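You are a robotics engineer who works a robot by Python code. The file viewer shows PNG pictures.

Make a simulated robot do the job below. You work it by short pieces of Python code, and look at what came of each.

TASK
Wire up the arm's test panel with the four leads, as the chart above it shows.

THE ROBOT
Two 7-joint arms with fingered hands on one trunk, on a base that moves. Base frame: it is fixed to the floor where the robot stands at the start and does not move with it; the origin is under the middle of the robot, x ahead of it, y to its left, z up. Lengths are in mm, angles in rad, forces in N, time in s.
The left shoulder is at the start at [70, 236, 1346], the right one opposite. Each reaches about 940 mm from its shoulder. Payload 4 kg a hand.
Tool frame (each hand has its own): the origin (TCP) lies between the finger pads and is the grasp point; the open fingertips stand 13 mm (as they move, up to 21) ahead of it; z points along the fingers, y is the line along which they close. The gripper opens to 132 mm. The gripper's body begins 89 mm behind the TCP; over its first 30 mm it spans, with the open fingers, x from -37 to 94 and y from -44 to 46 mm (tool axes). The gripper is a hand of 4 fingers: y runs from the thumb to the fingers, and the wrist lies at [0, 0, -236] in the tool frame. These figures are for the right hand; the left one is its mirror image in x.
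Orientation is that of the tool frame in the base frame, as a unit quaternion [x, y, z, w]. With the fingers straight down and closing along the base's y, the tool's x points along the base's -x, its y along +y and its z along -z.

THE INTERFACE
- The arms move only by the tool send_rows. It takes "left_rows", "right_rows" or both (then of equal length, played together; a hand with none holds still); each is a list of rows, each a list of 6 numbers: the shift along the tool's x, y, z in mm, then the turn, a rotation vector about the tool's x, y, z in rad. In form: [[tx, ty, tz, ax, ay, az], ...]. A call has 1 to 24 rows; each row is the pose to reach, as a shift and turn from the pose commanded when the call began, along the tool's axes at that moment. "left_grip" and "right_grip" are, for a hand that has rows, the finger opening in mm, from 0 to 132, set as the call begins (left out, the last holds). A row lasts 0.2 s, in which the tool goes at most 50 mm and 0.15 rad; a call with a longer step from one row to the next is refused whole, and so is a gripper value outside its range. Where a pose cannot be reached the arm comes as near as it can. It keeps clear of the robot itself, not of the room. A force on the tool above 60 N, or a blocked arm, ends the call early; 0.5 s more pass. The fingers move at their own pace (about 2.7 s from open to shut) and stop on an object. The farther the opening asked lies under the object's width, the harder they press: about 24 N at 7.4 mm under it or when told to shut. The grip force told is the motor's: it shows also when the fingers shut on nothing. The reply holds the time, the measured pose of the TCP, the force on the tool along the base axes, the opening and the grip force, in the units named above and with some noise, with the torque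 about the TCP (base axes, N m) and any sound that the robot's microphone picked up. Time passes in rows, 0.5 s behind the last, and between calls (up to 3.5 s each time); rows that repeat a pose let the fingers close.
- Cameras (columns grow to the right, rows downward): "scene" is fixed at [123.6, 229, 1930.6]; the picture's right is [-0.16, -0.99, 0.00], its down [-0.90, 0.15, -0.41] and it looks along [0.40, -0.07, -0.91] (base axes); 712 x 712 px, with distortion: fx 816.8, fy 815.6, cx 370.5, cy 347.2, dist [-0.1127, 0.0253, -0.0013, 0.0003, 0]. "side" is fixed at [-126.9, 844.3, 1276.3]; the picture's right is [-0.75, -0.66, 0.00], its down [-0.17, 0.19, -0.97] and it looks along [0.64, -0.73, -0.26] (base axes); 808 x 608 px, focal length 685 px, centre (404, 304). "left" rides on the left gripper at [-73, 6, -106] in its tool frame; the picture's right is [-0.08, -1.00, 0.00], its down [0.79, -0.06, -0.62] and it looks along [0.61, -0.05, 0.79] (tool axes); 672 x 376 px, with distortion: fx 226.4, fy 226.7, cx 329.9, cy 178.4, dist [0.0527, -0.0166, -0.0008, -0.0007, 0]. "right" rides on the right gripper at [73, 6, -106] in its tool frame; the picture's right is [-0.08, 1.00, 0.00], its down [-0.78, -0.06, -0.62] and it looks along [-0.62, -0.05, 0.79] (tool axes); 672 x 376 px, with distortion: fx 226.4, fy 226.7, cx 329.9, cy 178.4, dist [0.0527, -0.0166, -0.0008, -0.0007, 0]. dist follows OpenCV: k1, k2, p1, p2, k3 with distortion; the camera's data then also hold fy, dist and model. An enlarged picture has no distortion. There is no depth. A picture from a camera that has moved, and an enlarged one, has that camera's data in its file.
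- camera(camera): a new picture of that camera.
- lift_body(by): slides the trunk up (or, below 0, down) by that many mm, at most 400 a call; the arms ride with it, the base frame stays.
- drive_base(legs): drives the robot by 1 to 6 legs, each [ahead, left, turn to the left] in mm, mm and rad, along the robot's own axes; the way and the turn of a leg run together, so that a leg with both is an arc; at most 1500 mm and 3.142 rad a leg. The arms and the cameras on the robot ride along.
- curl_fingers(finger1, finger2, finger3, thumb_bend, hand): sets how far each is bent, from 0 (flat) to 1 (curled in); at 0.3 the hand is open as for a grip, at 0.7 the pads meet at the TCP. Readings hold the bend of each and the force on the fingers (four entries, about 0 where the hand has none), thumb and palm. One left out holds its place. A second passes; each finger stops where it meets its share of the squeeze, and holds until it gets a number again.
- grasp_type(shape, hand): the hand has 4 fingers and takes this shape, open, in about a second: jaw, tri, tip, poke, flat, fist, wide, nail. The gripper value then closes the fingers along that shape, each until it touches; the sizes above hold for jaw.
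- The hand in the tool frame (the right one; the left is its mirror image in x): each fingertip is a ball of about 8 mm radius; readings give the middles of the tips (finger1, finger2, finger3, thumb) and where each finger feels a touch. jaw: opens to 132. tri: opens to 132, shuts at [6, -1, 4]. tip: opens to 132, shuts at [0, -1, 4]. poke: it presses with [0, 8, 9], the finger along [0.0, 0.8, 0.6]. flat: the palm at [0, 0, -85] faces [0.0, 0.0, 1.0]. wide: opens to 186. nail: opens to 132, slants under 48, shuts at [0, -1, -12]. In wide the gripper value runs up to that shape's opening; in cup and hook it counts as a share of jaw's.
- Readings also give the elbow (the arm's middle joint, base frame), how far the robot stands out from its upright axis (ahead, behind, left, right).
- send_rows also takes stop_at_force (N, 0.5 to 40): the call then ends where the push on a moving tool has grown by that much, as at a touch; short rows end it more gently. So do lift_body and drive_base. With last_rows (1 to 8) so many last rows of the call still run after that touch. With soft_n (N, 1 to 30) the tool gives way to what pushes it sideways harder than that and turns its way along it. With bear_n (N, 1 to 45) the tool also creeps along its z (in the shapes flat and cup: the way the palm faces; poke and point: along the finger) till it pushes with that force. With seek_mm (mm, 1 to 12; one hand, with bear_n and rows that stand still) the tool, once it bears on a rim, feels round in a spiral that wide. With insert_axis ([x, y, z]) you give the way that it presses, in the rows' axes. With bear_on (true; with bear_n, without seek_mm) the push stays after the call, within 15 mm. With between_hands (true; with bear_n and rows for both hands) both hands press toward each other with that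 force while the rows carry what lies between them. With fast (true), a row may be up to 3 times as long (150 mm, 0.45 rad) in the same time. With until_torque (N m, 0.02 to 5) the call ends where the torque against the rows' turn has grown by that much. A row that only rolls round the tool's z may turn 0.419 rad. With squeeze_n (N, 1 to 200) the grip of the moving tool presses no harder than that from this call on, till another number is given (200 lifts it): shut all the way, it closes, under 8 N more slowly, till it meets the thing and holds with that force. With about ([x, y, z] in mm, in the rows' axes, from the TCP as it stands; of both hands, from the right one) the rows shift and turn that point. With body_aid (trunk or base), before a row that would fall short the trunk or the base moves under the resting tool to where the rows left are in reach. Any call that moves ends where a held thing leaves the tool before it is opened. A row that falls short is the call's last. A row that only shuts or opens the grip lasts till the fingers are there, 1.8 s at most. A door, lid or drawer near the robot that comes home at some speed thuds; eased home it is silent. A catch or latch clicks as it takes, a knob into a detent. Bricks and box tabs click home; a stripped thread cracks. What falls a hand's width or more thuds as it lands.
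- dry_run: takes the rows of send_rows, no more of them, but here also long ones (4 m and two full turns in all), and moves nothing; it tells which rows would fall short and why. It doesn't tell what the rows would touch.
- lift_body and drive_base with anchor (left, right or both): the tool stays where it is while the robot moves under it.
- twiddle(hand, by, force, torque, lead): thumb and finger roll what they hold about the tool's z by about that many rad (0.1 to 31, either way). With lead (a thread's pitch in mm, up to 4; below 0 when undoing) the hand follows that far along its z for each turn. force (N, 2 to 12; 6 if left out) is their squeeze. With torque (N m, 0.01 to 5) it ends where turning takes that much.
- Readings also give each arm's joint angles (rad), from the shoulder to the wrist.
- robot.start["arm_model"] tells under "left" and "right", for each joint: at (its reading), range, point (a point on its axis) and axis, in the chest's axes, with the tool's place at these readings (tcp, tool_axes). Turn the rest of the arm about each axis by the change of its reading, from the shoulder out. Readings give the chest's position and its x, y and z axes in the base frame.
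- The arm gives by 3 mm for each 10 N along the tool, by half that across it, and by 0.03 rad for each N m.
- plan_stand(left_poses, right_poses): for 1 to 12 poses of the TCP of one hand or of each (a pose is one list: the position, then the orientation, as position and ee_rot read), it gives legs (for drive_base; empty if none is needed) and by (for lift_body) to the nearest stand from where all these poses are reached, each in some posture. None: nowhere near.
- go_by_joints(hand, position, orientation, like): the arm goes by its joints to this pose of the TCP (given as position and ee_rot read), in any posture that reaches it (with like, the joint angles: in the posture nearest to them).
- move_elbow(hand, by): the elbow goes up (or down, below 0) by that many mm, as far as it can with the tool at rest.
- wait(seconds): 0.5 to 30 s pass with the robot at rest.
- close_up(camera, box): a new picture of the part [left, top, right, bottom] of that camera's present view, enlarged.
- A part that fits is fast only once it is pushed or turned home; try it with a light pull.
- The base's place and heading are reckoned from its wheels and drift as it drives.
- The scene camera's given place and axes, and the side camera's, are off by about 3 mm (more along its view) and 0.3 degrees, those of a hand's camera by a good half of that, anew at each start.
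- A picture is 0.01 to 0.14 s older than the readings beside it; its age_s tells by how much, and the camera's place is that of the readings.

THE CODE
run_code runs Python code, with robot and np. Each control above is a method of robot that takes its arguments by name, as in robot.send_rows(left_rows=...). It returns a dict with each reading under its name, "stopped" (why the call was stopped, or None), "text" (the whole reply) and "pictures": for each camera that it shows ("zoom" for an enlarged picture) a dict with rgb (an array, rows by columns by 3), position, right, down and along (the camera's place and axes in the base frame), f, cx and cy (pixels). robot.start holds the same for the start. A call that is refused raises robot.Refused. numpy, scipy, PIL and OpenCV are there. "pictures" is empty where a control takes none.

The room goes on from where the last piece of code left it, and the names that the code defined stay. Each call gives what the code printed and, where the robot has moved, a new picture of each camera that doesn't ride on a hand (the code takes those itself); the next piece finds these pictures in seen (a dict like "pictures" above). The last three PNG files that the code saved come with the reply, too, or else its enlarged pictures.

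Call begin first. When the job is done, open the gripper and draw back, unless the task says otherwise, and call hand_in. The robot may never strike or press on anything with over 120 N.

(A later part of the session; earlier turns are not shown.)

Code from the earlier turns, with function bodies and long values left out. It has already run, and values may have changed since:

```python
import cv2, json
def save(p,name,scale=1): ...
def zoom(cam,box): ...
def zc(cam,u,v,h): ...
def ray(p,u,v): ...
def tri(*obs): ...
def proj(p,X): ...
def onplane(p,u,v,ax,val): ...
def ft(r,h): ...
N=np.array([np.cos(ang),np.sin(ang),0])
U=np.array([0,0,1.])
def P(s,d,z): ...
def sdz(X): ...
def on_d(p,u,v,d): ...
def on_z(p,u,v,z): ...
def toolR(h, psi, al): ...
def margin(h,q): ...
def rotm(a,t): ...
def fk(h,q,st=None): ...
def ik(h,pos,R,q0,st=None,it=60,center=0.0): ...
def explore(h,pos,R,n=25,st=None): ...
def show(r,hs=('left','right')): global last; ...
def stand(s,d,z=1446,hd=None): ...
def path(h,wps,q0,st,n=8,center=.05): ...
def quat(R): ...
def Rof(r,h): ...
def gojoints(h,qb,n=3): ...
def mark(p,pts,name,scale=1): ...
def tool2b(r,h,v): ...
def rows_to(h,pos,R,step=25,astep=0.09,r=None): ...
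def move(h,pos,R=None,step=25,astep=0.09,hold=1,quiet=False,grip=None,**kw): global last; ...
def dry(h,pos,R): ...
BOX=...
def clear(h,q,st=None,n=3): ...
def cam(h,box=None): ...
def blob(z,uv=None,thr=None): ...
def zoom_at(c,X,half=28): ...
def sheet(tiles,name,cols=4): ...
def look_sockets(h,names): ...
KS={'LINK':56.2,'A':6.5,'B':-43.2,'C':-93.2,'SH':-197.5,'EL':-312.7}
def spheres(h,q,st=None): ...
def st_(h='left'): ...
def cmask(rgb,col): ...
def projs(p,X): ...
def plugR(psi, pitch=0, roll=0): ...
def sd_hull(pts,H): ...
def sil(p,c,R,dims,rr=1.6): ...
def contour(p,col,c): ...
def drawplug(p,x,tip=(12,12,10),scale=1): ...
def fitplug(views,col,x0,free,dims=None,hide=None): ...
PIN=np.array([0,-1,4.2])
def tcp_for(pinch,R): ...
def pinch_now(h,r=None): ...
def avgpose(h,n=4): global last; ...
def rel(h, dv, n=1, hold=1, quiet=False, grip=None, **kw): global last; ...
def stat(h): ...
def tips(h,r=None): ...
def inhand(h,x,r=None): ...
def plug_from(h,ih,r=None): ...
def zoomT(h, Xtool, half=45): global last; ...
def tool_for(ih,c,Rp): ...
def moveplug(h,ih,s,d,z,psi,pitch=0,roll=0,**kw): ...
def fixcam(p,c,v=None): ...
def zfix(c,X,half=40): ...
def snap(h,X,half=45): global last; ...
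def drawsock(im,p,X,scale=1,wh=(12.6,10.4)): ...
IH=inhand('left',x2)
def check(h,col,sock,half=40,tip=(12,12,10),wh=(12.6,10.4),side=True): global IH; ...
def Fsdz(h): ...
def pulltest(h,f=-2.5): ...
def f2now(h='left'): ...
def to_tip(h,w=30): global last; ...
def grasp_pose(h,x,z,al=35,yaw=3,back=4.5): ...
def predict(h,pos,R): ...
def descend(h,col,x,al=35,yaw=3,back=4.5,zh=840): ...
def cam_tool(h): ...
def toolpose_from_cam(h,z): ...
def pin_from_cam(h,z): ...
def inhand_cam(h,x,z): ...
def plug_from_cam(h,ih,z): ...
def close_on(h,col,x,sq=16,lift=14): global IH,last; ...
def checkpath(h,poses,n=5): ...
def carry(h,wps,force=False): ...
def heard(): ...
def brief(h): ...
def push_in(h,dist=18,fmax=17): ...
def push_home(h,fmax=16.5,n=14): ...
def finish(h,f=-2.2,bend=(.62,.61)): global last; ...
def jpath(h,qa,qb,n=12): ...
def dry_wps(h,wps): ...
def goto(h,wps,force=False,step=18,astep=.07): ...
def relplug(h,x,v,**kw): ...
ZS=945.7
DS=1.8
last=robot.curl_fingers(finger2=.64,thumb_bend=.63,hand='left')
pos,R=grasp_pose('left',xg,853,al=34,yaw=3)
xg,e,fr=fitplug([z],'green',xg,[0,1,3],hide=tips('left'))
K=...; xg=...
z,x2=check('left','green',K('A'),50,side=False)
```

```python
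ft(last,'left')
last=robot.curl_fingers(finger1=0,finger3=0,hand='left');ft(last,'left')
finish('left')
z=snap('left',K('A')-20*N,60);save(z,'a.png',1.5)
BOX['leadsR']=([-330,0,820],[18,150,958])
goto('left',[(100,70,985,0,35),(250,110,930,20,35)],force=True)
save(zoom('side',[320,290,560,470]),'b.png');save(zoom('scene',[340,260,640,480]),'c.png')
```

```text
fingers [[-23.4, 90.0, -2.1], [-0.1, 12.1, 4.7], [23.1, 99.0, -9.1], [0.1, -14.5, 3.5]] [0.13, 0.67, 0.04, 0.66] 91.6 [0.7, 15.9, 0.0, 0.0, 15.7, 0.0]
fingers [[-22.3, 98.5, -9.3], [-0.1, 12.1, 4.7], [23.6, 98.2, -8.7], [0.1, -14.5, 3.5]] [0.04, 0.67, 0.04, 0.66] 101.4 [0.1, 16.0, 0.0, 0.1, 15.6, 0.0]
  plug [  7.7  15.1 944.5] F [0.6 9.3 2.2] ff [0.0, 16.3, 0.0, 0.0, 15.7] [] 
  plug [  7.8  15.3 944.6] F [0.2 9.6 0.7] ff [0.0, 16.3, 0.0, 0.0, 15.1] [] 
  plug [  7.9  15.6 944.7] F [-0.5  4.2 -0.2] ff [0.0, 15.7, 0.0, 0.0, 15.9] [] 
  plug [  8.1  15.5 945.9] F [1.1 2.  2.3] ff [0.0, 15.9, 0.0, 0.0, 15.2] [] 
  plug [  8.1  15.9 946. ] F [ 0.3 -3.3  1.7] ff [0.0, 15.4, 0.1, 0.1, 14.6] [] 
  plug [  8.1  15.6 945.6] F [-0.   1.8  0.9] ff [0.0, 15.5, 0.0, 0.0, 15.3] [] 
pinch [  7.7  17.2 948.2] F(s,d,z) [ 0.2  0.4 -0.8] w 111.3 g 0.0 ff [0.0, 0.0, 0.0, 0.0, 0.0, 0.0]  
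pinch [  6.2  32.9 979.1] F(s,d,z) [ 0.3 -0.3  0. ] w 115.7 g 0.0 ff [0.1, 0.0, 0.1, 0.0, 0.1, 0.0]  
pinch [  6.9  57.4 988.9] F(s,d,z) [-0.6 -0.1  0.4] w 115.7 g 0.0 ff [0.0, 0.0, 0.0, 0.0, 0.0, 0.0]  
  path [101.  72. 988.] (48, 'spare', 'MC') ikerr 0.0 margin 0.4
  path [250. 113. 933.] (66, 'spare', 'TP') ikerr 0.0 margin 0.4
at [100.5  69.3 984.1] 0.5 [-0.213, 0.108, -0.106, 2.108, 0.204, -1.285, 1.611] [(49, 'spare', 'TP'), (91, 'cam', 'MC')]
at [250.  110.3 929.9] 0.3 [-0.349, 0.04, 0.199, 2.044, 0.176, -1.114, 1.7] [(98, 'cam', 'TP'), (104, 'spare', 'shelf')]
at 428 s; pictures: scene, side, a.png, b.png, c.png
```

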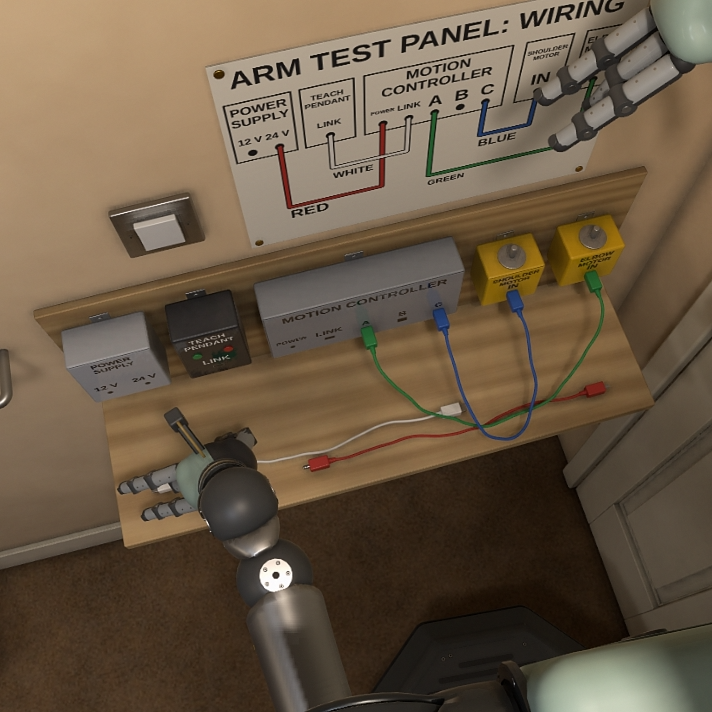

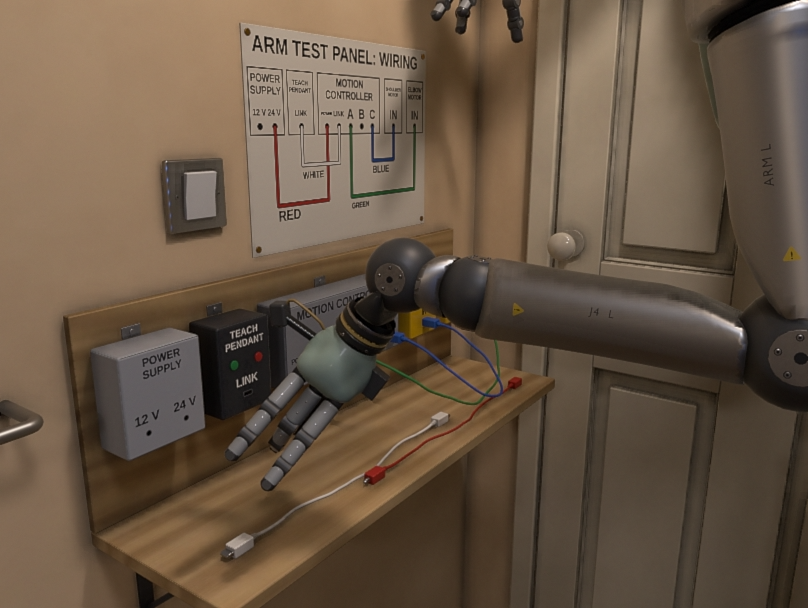

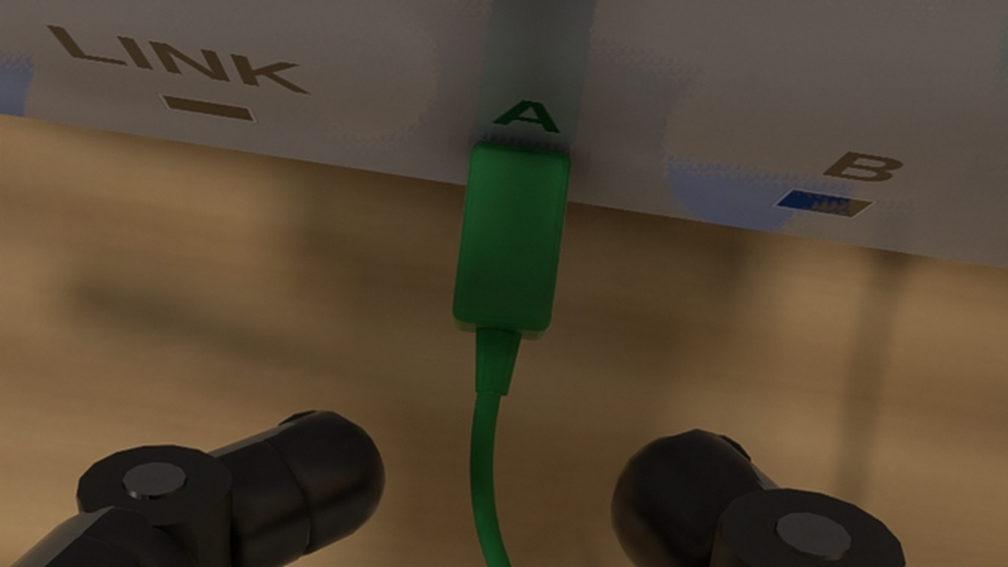

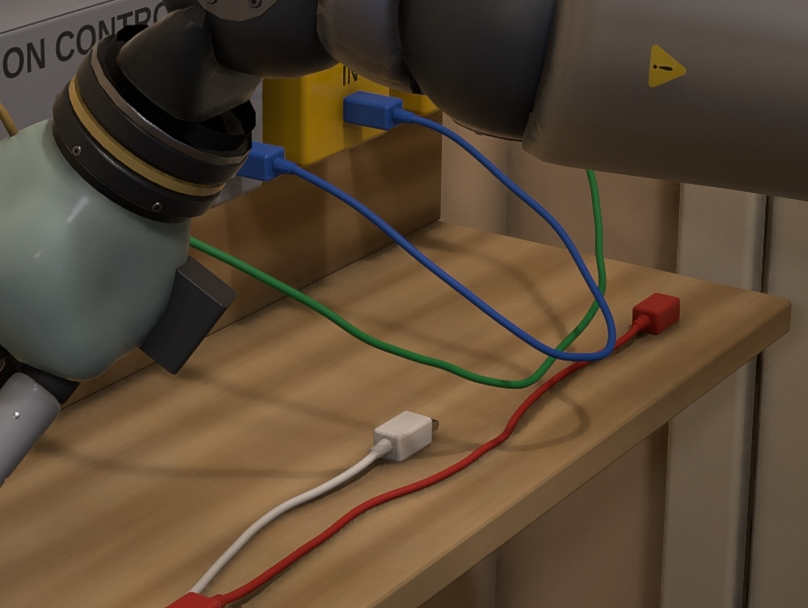

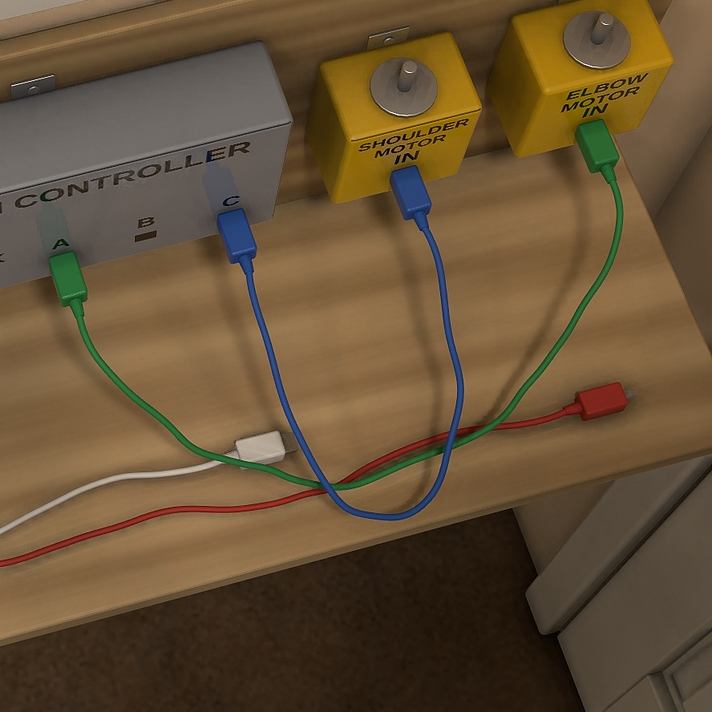

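```python
print(dry_wps('left',[(130,125,880,50,25),(110,132,850,88,20),(110,132,832,88,20),(110,132,845,88,20),(360,140,845,80,20),(360,140,832,80,20)]))
print(dry_wps('left',[(300,106,880,50,30),(320,106,850,90,34),(320,106,832,90,34),(320,106,860,90,34),(440,85,870,70,34),(400,80,940,20,34),(208,40,949,3,34),(208,20,949,3,34)]))
qa=np.array(last['left_joint angles'])
res=path('left',[(250,110,930,20,35),(300,106,880,50,30),(320,106,850,90,34),(320,106,832,90,34),(320,106,860,90,34),(440,85,870,70,34),(400,80,940,20,34),(208,40,949,3,34)],qa,None,center=0.02)
for k in range(8,len(res),9):print(res[k][3],round(res[k][0],2),round(res[k][1],3),clear('left',res[k][3],n=2))
```

```text
every row is in reach
left fingertips at the last pose, as now bent (base frame): [[307.0, 524.0, 853.0], [388.0, 503.0, 828.0], [309.0, 482.0, 833.0], [433.0, 500.0, 830.0]]
every row is in reach
left fingertips at the last pose, as now bent (base frame): [[540.0, 466.0, 974.0], [545.0, 384.0, 946.0], [505.0, 456.0, 945.0], [551.0, 339.0, 948.0]]
[-0.17  0.32 -0.11  1.74  0.64 -1.26  2.11] 0.72 0.0 [(55, 'spare', 'shelf'), (81, 'cam', 'PS')]
[ 0.2   0.44 -0.57  1.28  1.09 -1.55  2.61] 0.37 0.0 [(34, 'spare', 'shelf'), (52, 'wrist', 'TP')]
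[ 0.19  0.37 -0.49  1.21  1.07 -1.46  2.58] 0.39 0.0 [(20, 'spare', 'shelf'), (51, 'wrist', 'TP')]
[ 0.21  0.48 -0.61  1.32  1.11 -1.6   2.62] 0.36 0.0 [(41, 'spare', 'shelf'), (53, 'neck', 'TP')]
[ 0.    0.34  0.09  1.41  0.63 -1.19  2.22] 0.74 0.0 [(38, 'cam', 'handle'), (50, 'palm', 'handle')]
[-0.11  0.15  0.7   1.76 -0.65 -1.09  2.07] 0.55 0.0 [(45, 'cam', 'handle'), (62, 'spare', 'handle')]
[-0.14  0.25  0.21  1.89 -0.56 -1.12  2.23] 0.63 0.0 [(22, 'spare', 'PS'), (35, 'cam', 'TP')]
at 428 s; pictures: scene, side
```

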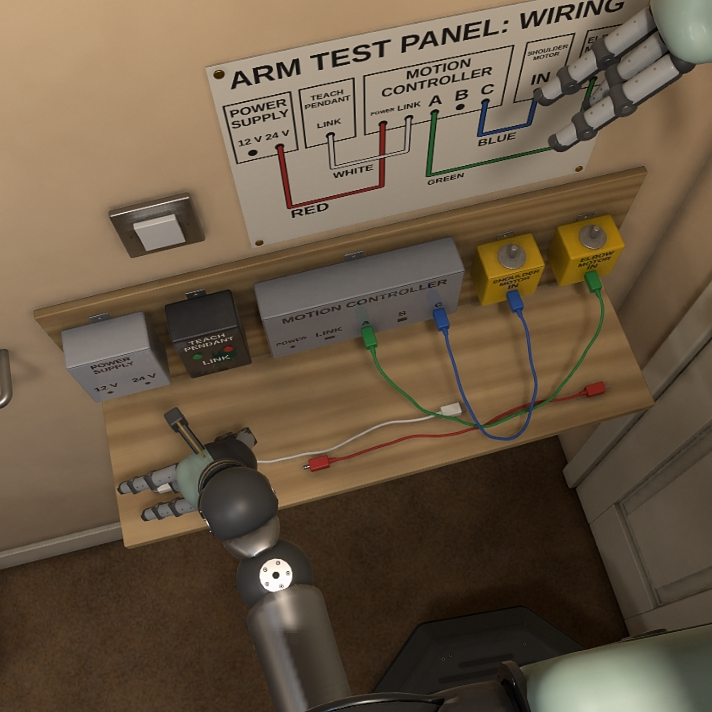

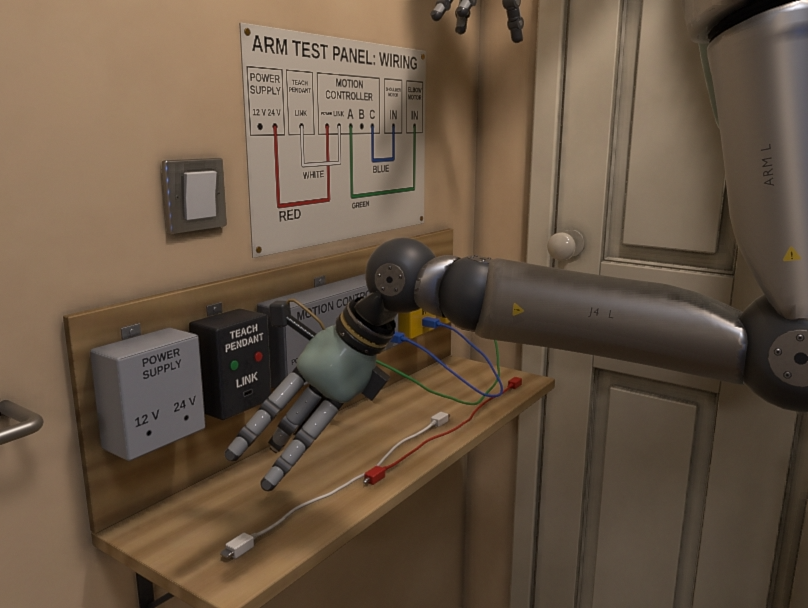

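```python
BOX['leadsR']=([-330,0,850],[-20,150,958]);BOX['leadA']=([-20,0,900],[18,90,958])
to_tip('left',24)
goto('left',[(150,125,880,50,25),(112,132,850,88,20)])
z=snap('left',P(110,128,828),55);xr,e,fr=fitplug([z],'red',[110,132,828.3,90,0,0],[0,1,3],hide=tips('left'));print(xr,e,fr)
save(drawplug(z,xr,(8,5,5),scale=1.5),'a.png');save(cam('left'),'b.png',1.5)
```

```text
tip [[-22.3, 98.7, -9.5], [0.0, 19.8, 4.8], [23.6, 103.5, -12.6], [0.2, -22.2, 3.6]] [0.04, 0.63, 0.01, 0.62] 23.5 [0.1, 0.0, 0.1, 0.0, 0.1, 0.0]
  path [149. 127. 884.] (74, 'palm', 'leadA') ikerr 0.0 margin 0.0
  path [111. 133. 854.] (23, 'palm', 'leadA') ikerr 0.0 margin 0.0
at [149.1 123.9 880.7] 0.5 [0.194, 0.476, -0.939, 1.698, 1.485, -1.59, 1.993] [(74, 'palm', 'leadA'), (75, 'spare', 'shelf')]
at [111.4 133.9 851.1] 0.3 [0.302, 0.351, -0.941, 1.456, 1.257, -1.82, 2.773] [(24, 'palm', 'leadA'), (31, 'neck', 'leadA')]
[112.98 130.67 828.3   90.42   0.     0.    28.3   15.7   13.6 ] 0.12 0.9
at 437 s; pictures: scene, side, a.png, b.png
```

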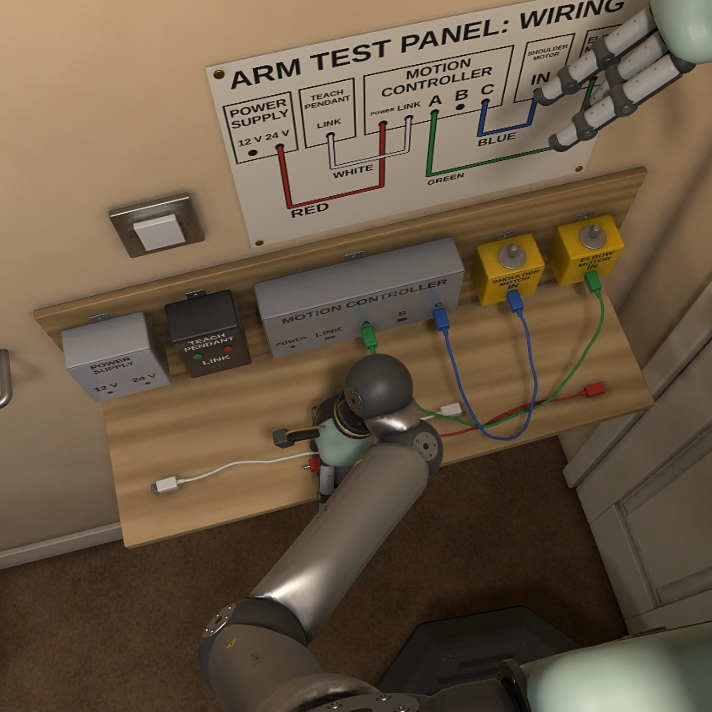

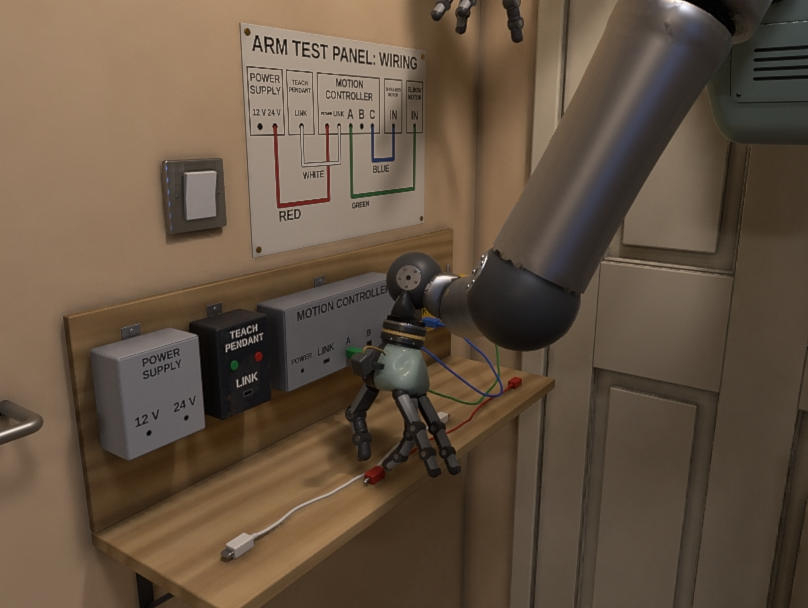

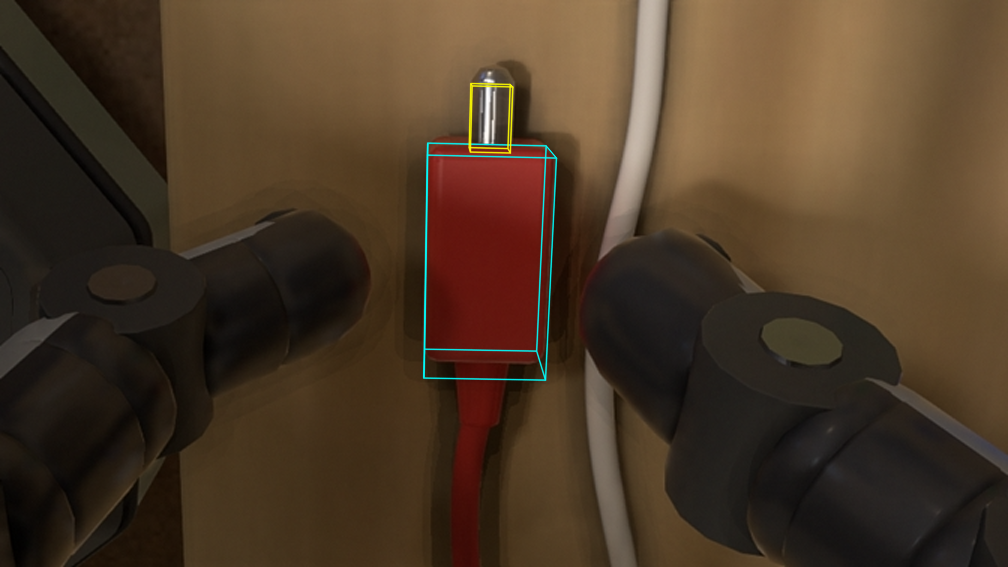

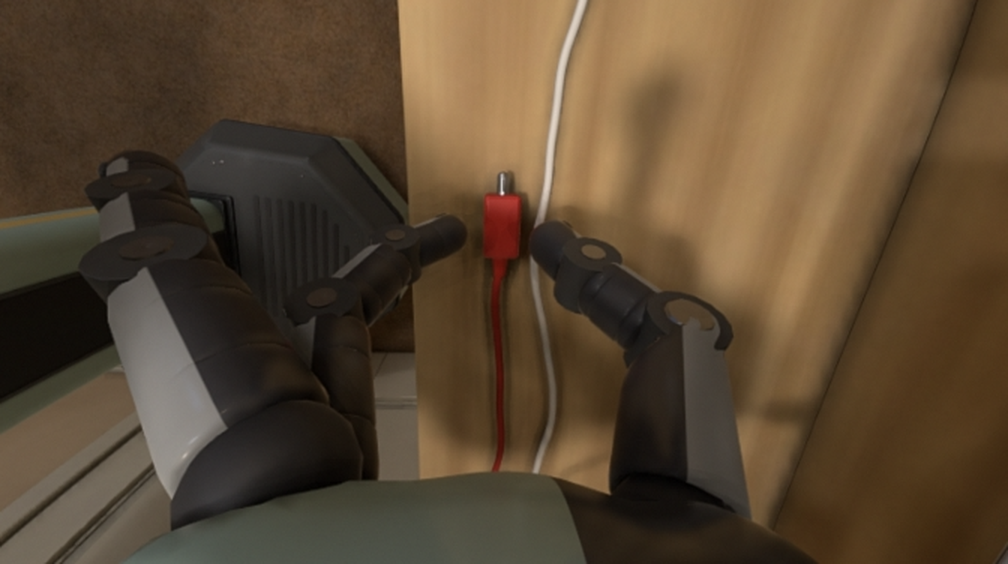

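```python
goto('left',[(158,146,848,88,20)],force=True)
rel('left',(0,0,-20),n=20,hold=0,stop_at_force=2.5)
rel('left',(0,0,0.8),n=1,hold=0,quiet=True)
rel('left',(0,-42,0),n=14,hold=1,stop_at_force=4)
rel('left',(0,6,20),n=4,hold=0,quiet=True)
goto('left',[(112,131,850,88,20)],force=True)
z=snap('left',P(110,128,828),55);xr,e,fr=fitplug([z],'red',xr,[0,1,3],hide=tips('left'));print(xr,e,fr)
save(cam('left'),'b.png',1.5)
```

```text
path [157. 147. 852.] (32, 'palm', 'leadA') ikerr 0.0 margin 0.18
at [159.1 145.2 848. ] 0.1 [0.197, 0.407, -0.805, 1.531, 1.223, -1.768, 2.717] [(65, 'neck', 'leadA'), (67, 'palm', 'leadA')]
pinch [157.8 145.1 832.6] F(s,d,z) [-1.2 -0.6  1.7] w 22.4 g 0.1 ff [0.0, 0.0, 0.0, 0.0, 1.5, 0.0] STOP stopped in row 19 (left hand): the force on the tool changed by as much as was asked; the 
   >> left_touch: [-, -, -, [6.5, -22.6, 15.0]]
pinch [157.4 102.8 833.1] F(s,d,z) [ 0.2 -0.1 -0.1] w 23.2 g 0.1 ff [0.0, 0.0, 0.0, 0.0, 0.0, 0.0]  
  path [111. 132. 854.] (23, 'palm', 'leadA') ikerr 0.0 margin 0.19
at [112.1 131.8 850.8] 0.1 [0.297, 0.347, -0.923, 1.456, 1.225, -1.813, 2.794] [(22, 'palm', 'leadA'), (29, 'neck', 'leadA')]
[112.71 130.87 828.3   90.03   0.     0.    28.3   15.7   13.6 ] 0.07 0.89
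at 449 s; pictures: scene, side, b.png
```

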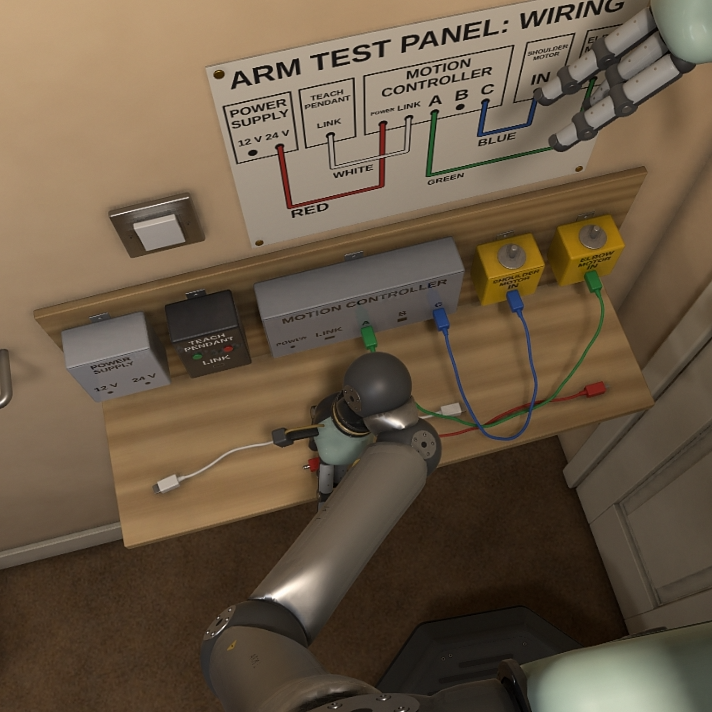

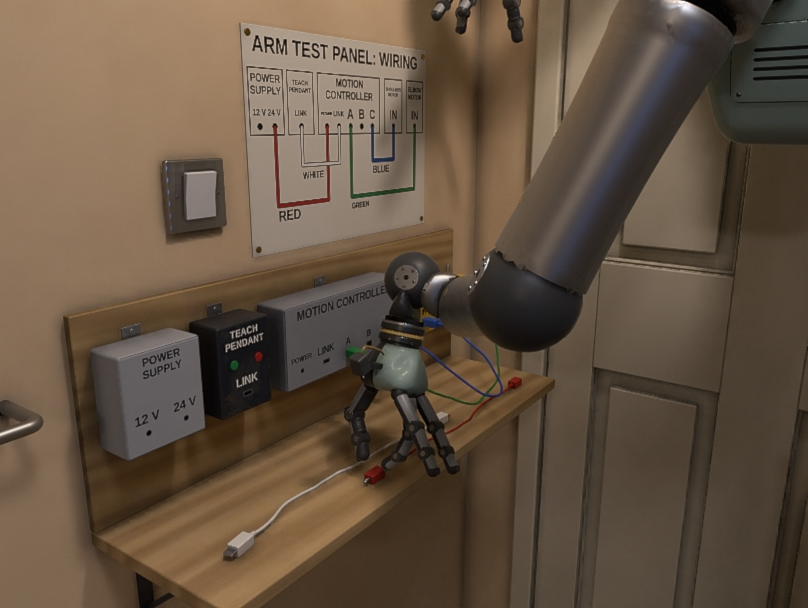

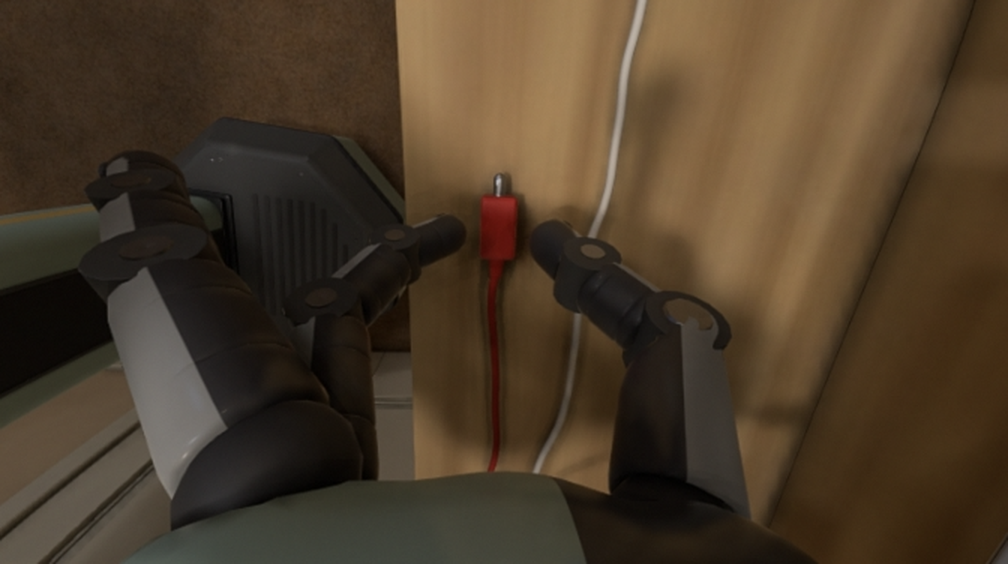

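```python
xr=descend('left','red',xr,al=20,yaw=0,back=2,zh=842)
xr=close_on('left','red',xr,sq=13,lift=20)
save(cam('left'),'b.png',1.5)
for i in range(3):
    r=rel('left',(45,4,0),n=9,hold=0,stop_at_force=3)
    if r['stopped']:break
```

```text
pinch [109.5 129.2 842. ] F(s,d,z) [-0.5  0.4 -0.3] w 23.2 g 0.1 ff [0.1, 0.1, 0.1, 0.0, 0.1, 0.0]  
plug [113.27 130.96 828.3   90.33   0.     0.  ] 0.1 0.91
shift [-0.1   1.18]
pinch [110.3 130.8 830.5] F(s,d,z) [0.1 0.3 0.2] w 23.8 g 0.1 ff [0.0, 0.3, 0.1, 0.0, 0.1, 0.0] STOP stopped in row 13 (left hand): the force on the tool changed by as much as was asked; the 
plug [112.54 130.6  828.3   90.06   0.     0.  ] 0.09 0.78
pinch [110.3 130.9 830.4] F(s,d,z) [-0.3 -0.4  0.3] w 13.2 g 6.4 ff [0.0, 5.1, 0.0, 0.0, 5.1, 0.1]  
   >> left_touch: [-, [-0.1, 7.6, 4.7], -, [0.0, -6.9, 4.4]]
pinch [110.3 130.9 830.4] F(s,d,z) [-0.2 -0.5  0.5] w 87.2 g 4.9 ff [0.0, 5.0, 0.0, 0.0, 5.1, 0.0]  
   >> left_touch: [-, [0.3, 8.3, 5.7], -, [0.0, -8.2, 4.4]]
fingers [[-23.1, 83.2, 2.6], [-0.1, 14.4, 5.0], [23.3, 95.1, -5.6], [-0.1, -16.3, 2.8]] [0.19, 0.67, 0.07, 0.66] 87.2 [0.0, 5.0, 0.0, 0.0, 5.1, 0.0]
plug [112.48 130.43 829.4   89.87   0.     0.  ] 0.1 0.8
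in hand [-0.38 -1.08  7.85]
pinch [111.2 130.6 851.2] F(s,d,z) [ 0.6 -0.1 -0.1] w 87.0 g 5.1 ff [0.0, 5.0, 0.0, 0.0, 5.0, 0.0]  
   >> left_touch: [-, [0.4, 7.5, 4.3], -, [0.4, -7.4, 3.4]]
pinch [156.6 134.6 851.4] F(s,d,z) [-1.3 -0.1 -0.1] w 87.2 g 4.8 ff [0.0, 5.0, 0.0, 0.0, 4.9, 0.1]  
   >> left_touch: [-, [-0.5, 7.7, 5.3], -, [-0.3, -8.6, 3.2]]
pinch [202.2 138.2 852.3] F(s,d,z) [ 1.4  0.5 -0.2] w 87.7 g 5.3 ff [0.1, 5.0, 0.0, 0.0, 5.0, 0.0]  
   >> left_touch: [-, [-0.3, 8.2, 4.6], -, [0.1, -8.5, 3.1]]
pinch [245.4 142.  851.9] F(s,d,z) [ 0.6 -0.2  0. ] w 88.2 g 5.1 ff [0.1, 5.0, 0.0, 0.0, 5.0, 0.0]  
   >> left_touch: [-, [0.0, 8.5, 5.0], -, [0.2, -7.8, 2.4]]
at 468 s; pictures: scene, side, a.png, b.png
```

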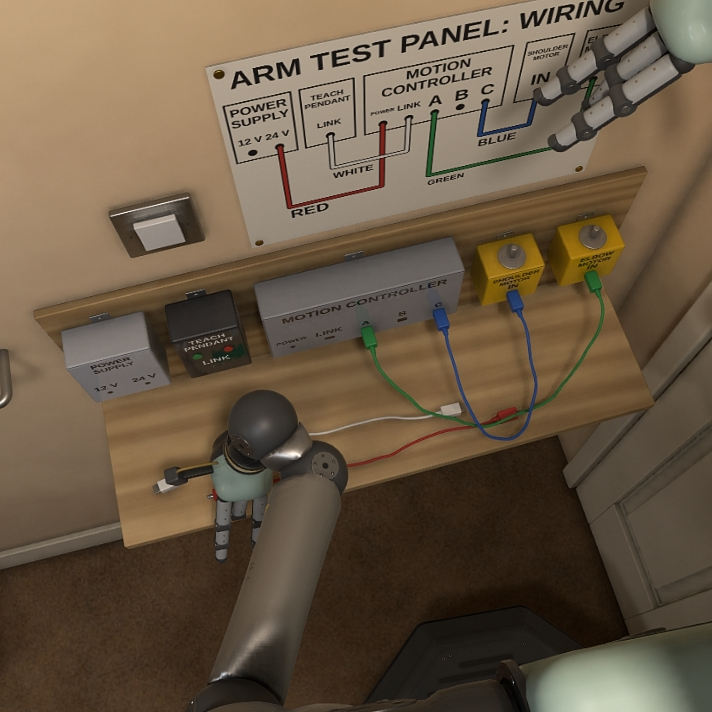

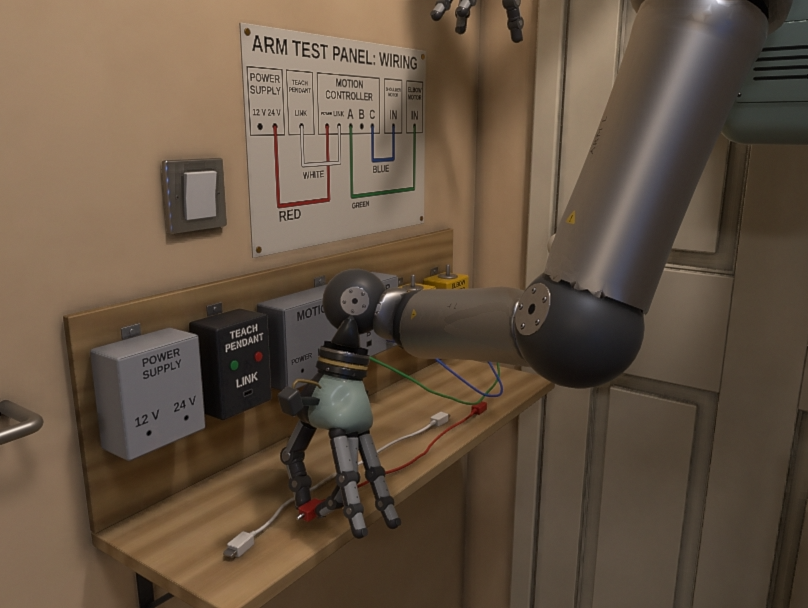

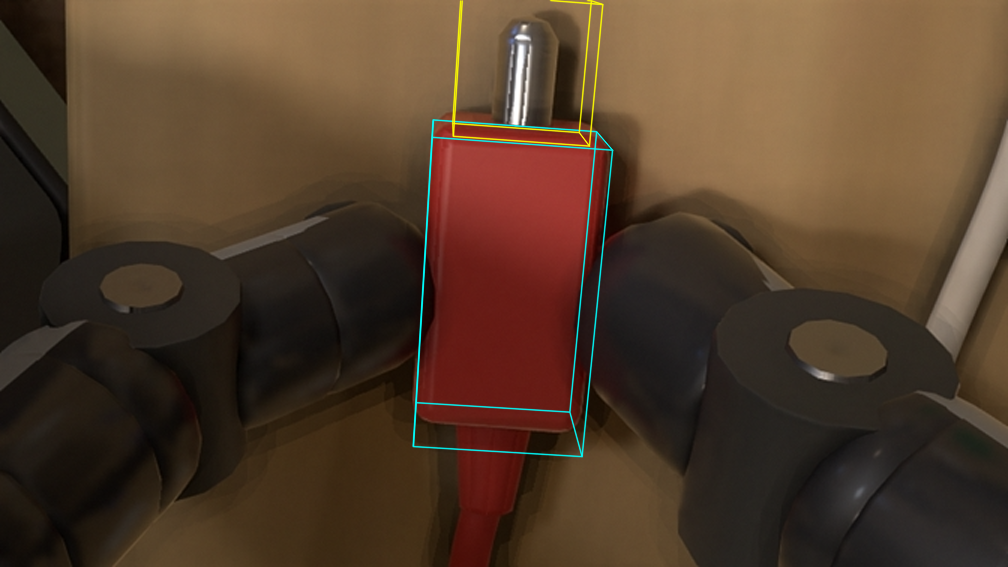

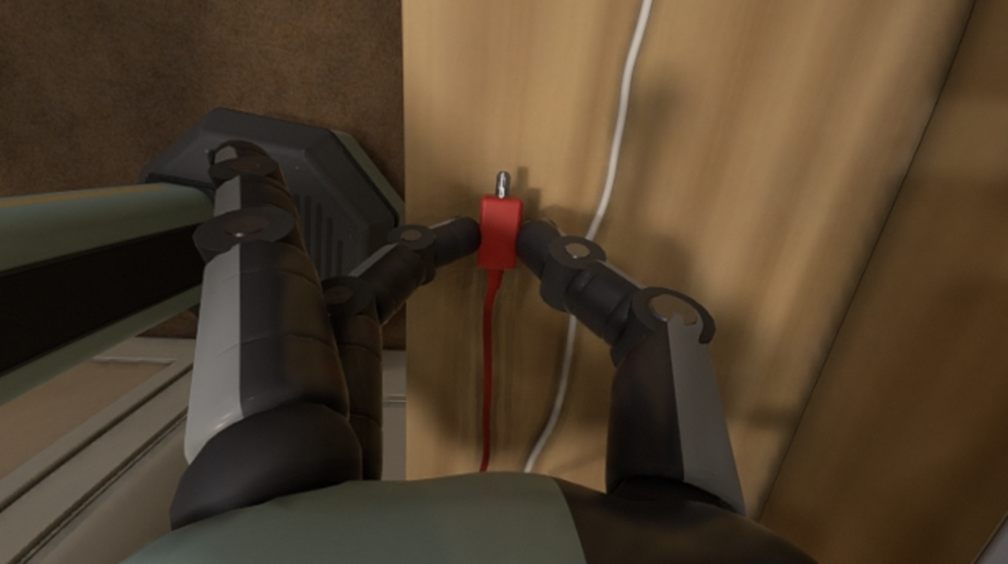

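```python
for i in range(2):
    r=rel('left',(58,3,0),n=12,hold=0,stop_at_force=3)
    if r['stopped']:break
save(cam('left'),'a.png',1.5)
print(plug_from('left',IH))
```

```text
pinch [304.3 146.3 851.8] F(s,d,z) [0.1 0.3 0.6] w 88.5 g 4.9 ff [0.0, 5.1, 0.0, 0.0, 5.1, 0.0]  
   >> left_touch: [-, [-0.1, 7.5, 5.6], -, [-0.3, -8.7, 2.5]]
pinch [362.1 148.6 851.7] F(s,d,z) [-0.5  0.4  0. ] w 88.5 g 4.8 ff [0.1, 5.0, 0.0, 0.0, 4.9, 0.0]  
   >> left_touch: [-, [0.3, 7.9, 4.8], -, [-0.4, -7.7, 2.6]]
[363.7  148.48 848.35  89.99  -0.22  -0.07]
at 474 s; pictures: scene, side, a.png
```

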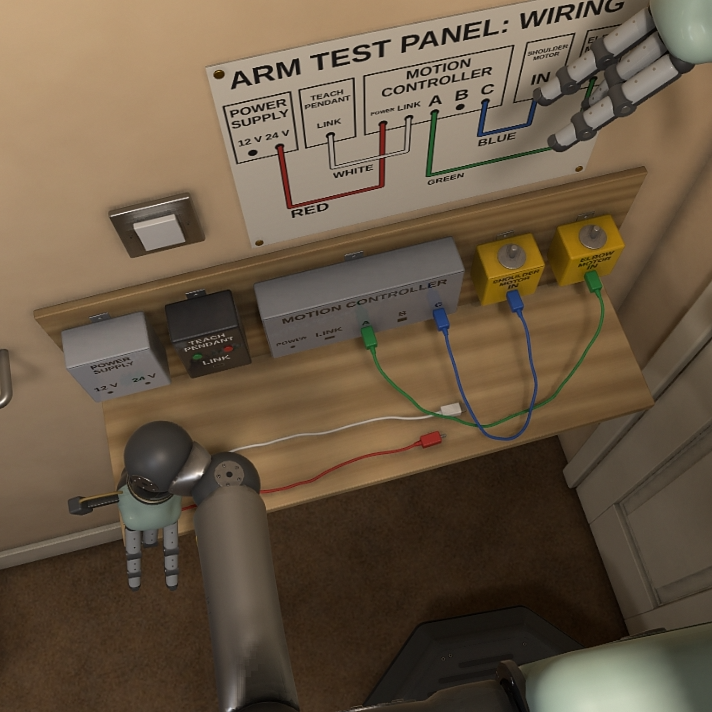

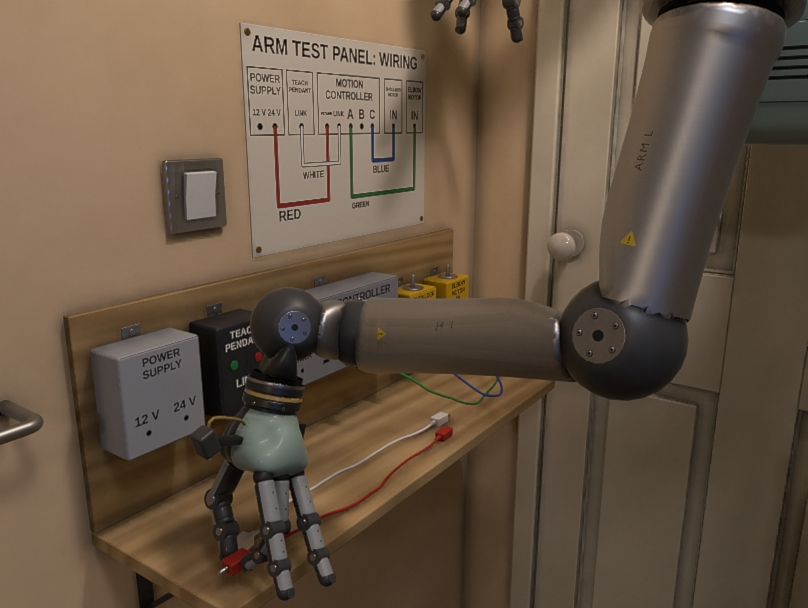

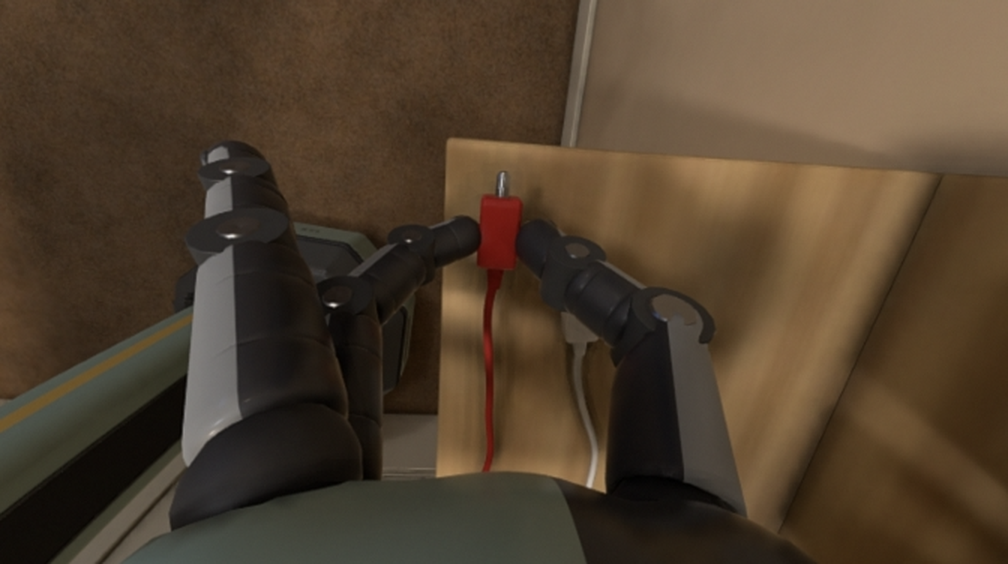

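```python
def flatten(h):
    global last
    for i in range(4):
        last=robot.curl_fingers(finger1=0,finger3=0,hand=h);b=last[h+'_bend']
        if max(b[0],b[2])<.07:break
def close_on(h,col,x,sq=16,lift=14,tip=(12,12,10)):
    global last,IH
    rel(h,(0,0,0.3),hold=2,grip=21,quiet=True)
    rel(h,(0,0,0),hold=5,grip=0,squeeze_n=sq)
    flatten(h);last=robot.wait(seconds=.5);stat(h);ft(last,h)
    z=snap(h,P(*x[:3]),45);T,R=toolpose_from_cam(h,z);x=x.copy();x[2]=(T+R@PIN)[2]-3.5
    x,e,fr=fitplug([z],col,x,[0,1,3],hide=tips(h));print('plug',x[:6],e,fr)
    IH=inhand_cam(h,x,z);print('in hand',IH[0]);save(drawplug(z,x,tip,scale=1.5),'a.png')
    rel(h,(0,0,lift),n=4,hold=1)
    return x
flatten('left')
rel('left',(0,-2,-12),n=4,hold=0,quiet=True)
rel('left',(0,0,-12),n=12,hold=0,stop_at_force=2)
last=robot.curl_fingers(finger2=.63,thumb_bend=.62,hand='left');stat('left')
rel('left',(0,0,24),n=4,hold=1,quiet=True)
goto('left',[(318,106,858,100,34)])
to_tip('left',26)
z=snap('left',P(319,106,828),55);save(z,'a.png',1.5);save(cam('left'),'b.png',1.5)
save(cmask(z['rgb'],'white')*255,'c.png')
```

```text
pinch [361.6 146.4 831.4] F(s,d,z) [0.3 0.2 0.8] w 97.7 g 4.8 ff [0.1, 5.3, 0.1, 0.1, 5.2, 0.0] STOP stopped in row 11 (left hand): the force on the tool changed by as much as was asked; the 
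   >> left_touch: [-, [0.2, 8.1, 4.3], -, [-0.4, -8.3, 4.2]]
pinch [361.7 146.2 831.6] F(s,d,z) [ 0.5 -0.4  0.6] w 113.7 g 0.1 ff [0.0, 0.0, 0.0, 0.1, 1.0, 0.0]  
   >> left_touch: [-, -, -, [6.0, -24.9, 14.7]]
  path [316. 107. 861.] (35, 'wrist', 'TP') ikerr 0.0 margin 0.23
at [318.5 107.5 859.7] 0.3 [0.305, 0.48, -0.709, 1.225, 1.251, -1.738, 2.656] [(37, 'wrist', 'TP'), (39, 'neck', 'TP')]
tip [[-22.6, 102.6, -12.7], [0.8, 18.6, 4.8], [22.8, 99.6, -8.1], [0.8, -22.6, 2.8]] [0.0, 0.63, 0.04, 0.62] 26.1 [0.0, 0.0, 0.0, 0.0, 0.0, 0.0]
at 488 s; pictures: scene, side, a.png, b.png, c.png
```

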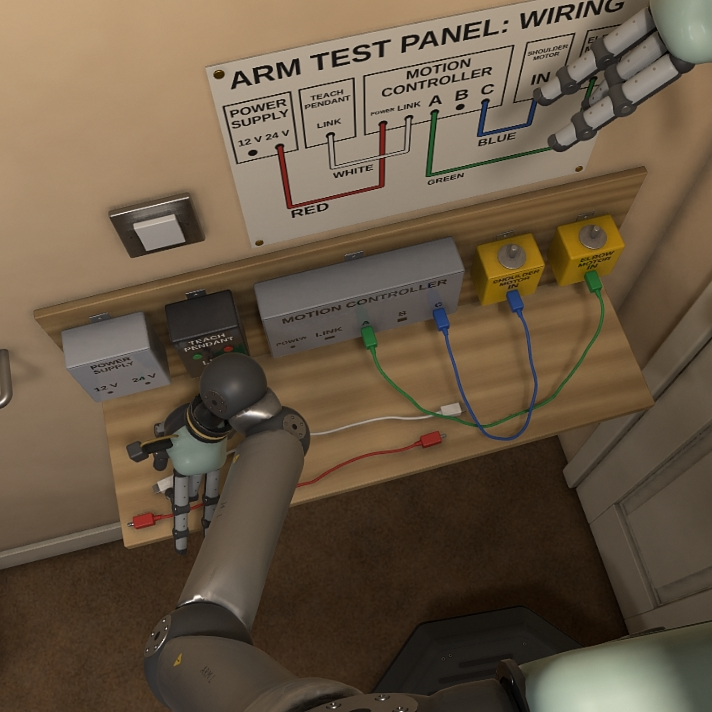

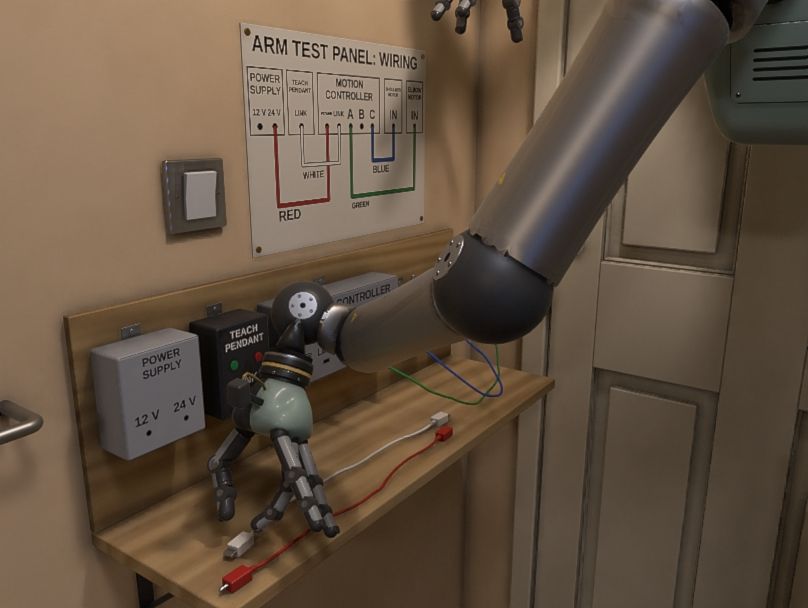

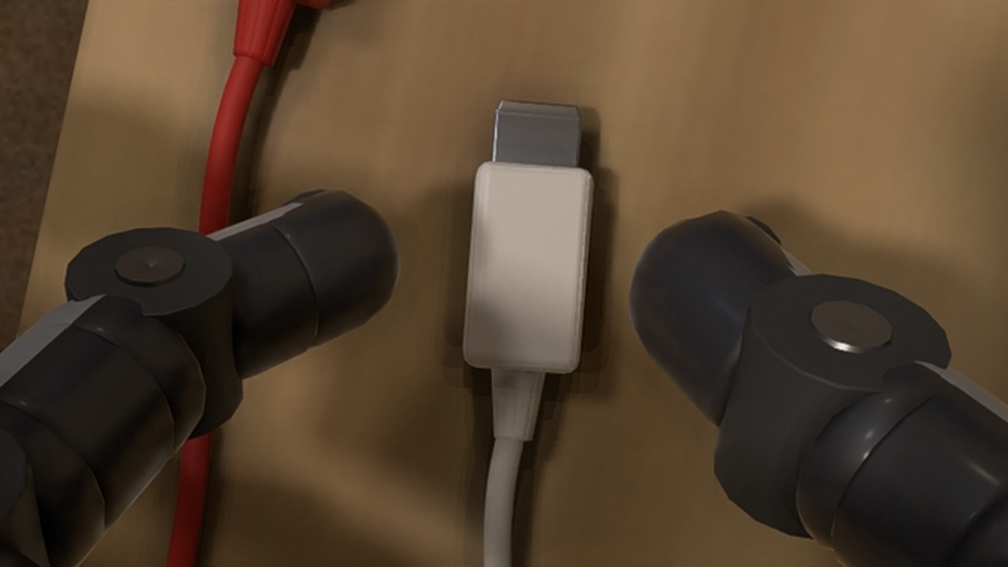

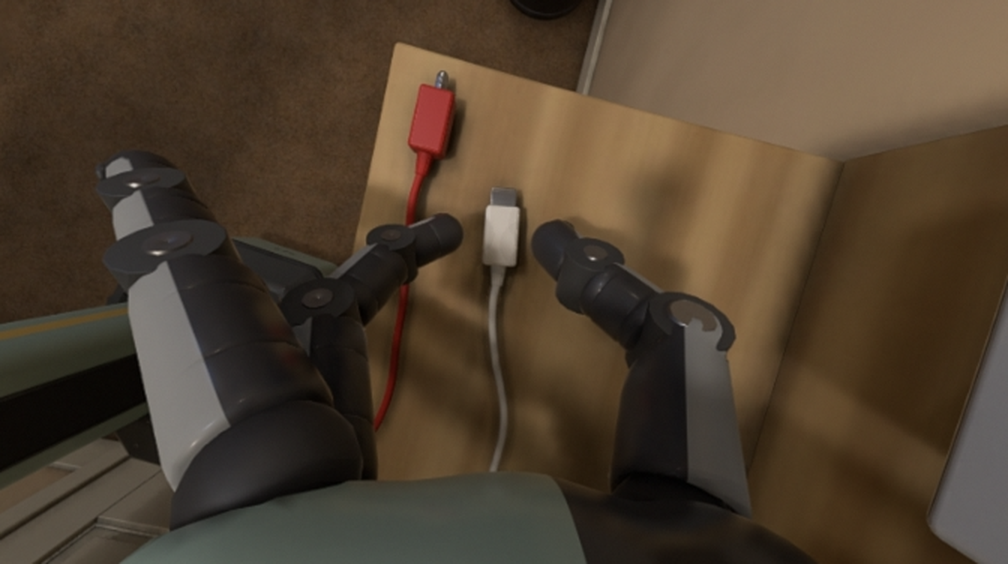

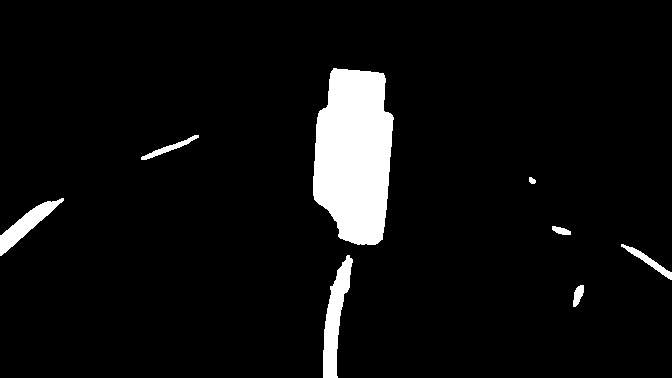

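```python
_cm=cmask
def cmask(rgb,col):
    if col!='white':return _cm(rgb,col)
    f=cv2.GaussianBlur(rgb.astype(np.float32),(0,0),0.8)+2;r_,g,b=f[...,0],f[...,1],f[...,2]
    m=(b>0.64*r_)&(b<0.95*r_)&(r_>WT)&(g>.8*r_)
    return cv2.morphologyEx(m.astype(np.uint8),cv2.MORPH_OPEN,np.ones((5,5)))
WT=72
xw,e,fr=fitplug([z],'white',[319,106,828.3,102,0,0],[0,1,3],hide=tips('left'));print(xw,e,fr)
save(cmask(z['rgb'],'white')*255,'c.png');save(drawplug(z,xw,(9,12,4.5),scale=1.5),'b.png')
pos,R=grasp_pose('left',xw,831,al=34,yaw=3);print(predict('left',pos,R))
if fr>.6 and predict('left',pos,R)[2][0][0]>6: xw=descend('left','white',xw,al=34,yaw=3)
```

```text
[322.13 103.64 828.3   99.51   0.     0.    28.3   15.7   13.6 ] 0.1 0.69
(array([ 0.31,  0.35, -0.56,  1.06,  1.2 , -1.58,  2.65]), np.float64(0.0), [(19, 'spare', 'shelf'), (24, 'wrist', 'TP'), (26, 'neck', 'TP'), (40, 'palm', 'TP')])
pinch [317.7 103.  838.9] F(s,d,z) [-0.1  0.3  0.2] w 26.3 g 0.1 ff [0.1, 0.0, 0.1, 0.1, 0.1, 0.0]  
plug [324.32 104.54 828.3   99.32   0.     0.  ] 0.15 0.66
shift [1.01 0.86]
pinch [319.1 103.3 831.4] F(s,d,z) [0.2 0.9 1.8] w 26.1 g 0.0 ff [0.0, 0.0, 0.1, 0.0, 2.5, 0.0] STOP stopped in row 11 (left hand): the force on the tool changed by as much as was asked; the 
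   >> left_touch: [-, -, -, [6.1, -24.2, 14.0]]
plug [320.93 105.21 828.3   99.31   0.     0.  ] 0.16 0.67
at 494 s; pictures: scene, side, c.png, b.png, a.png
```

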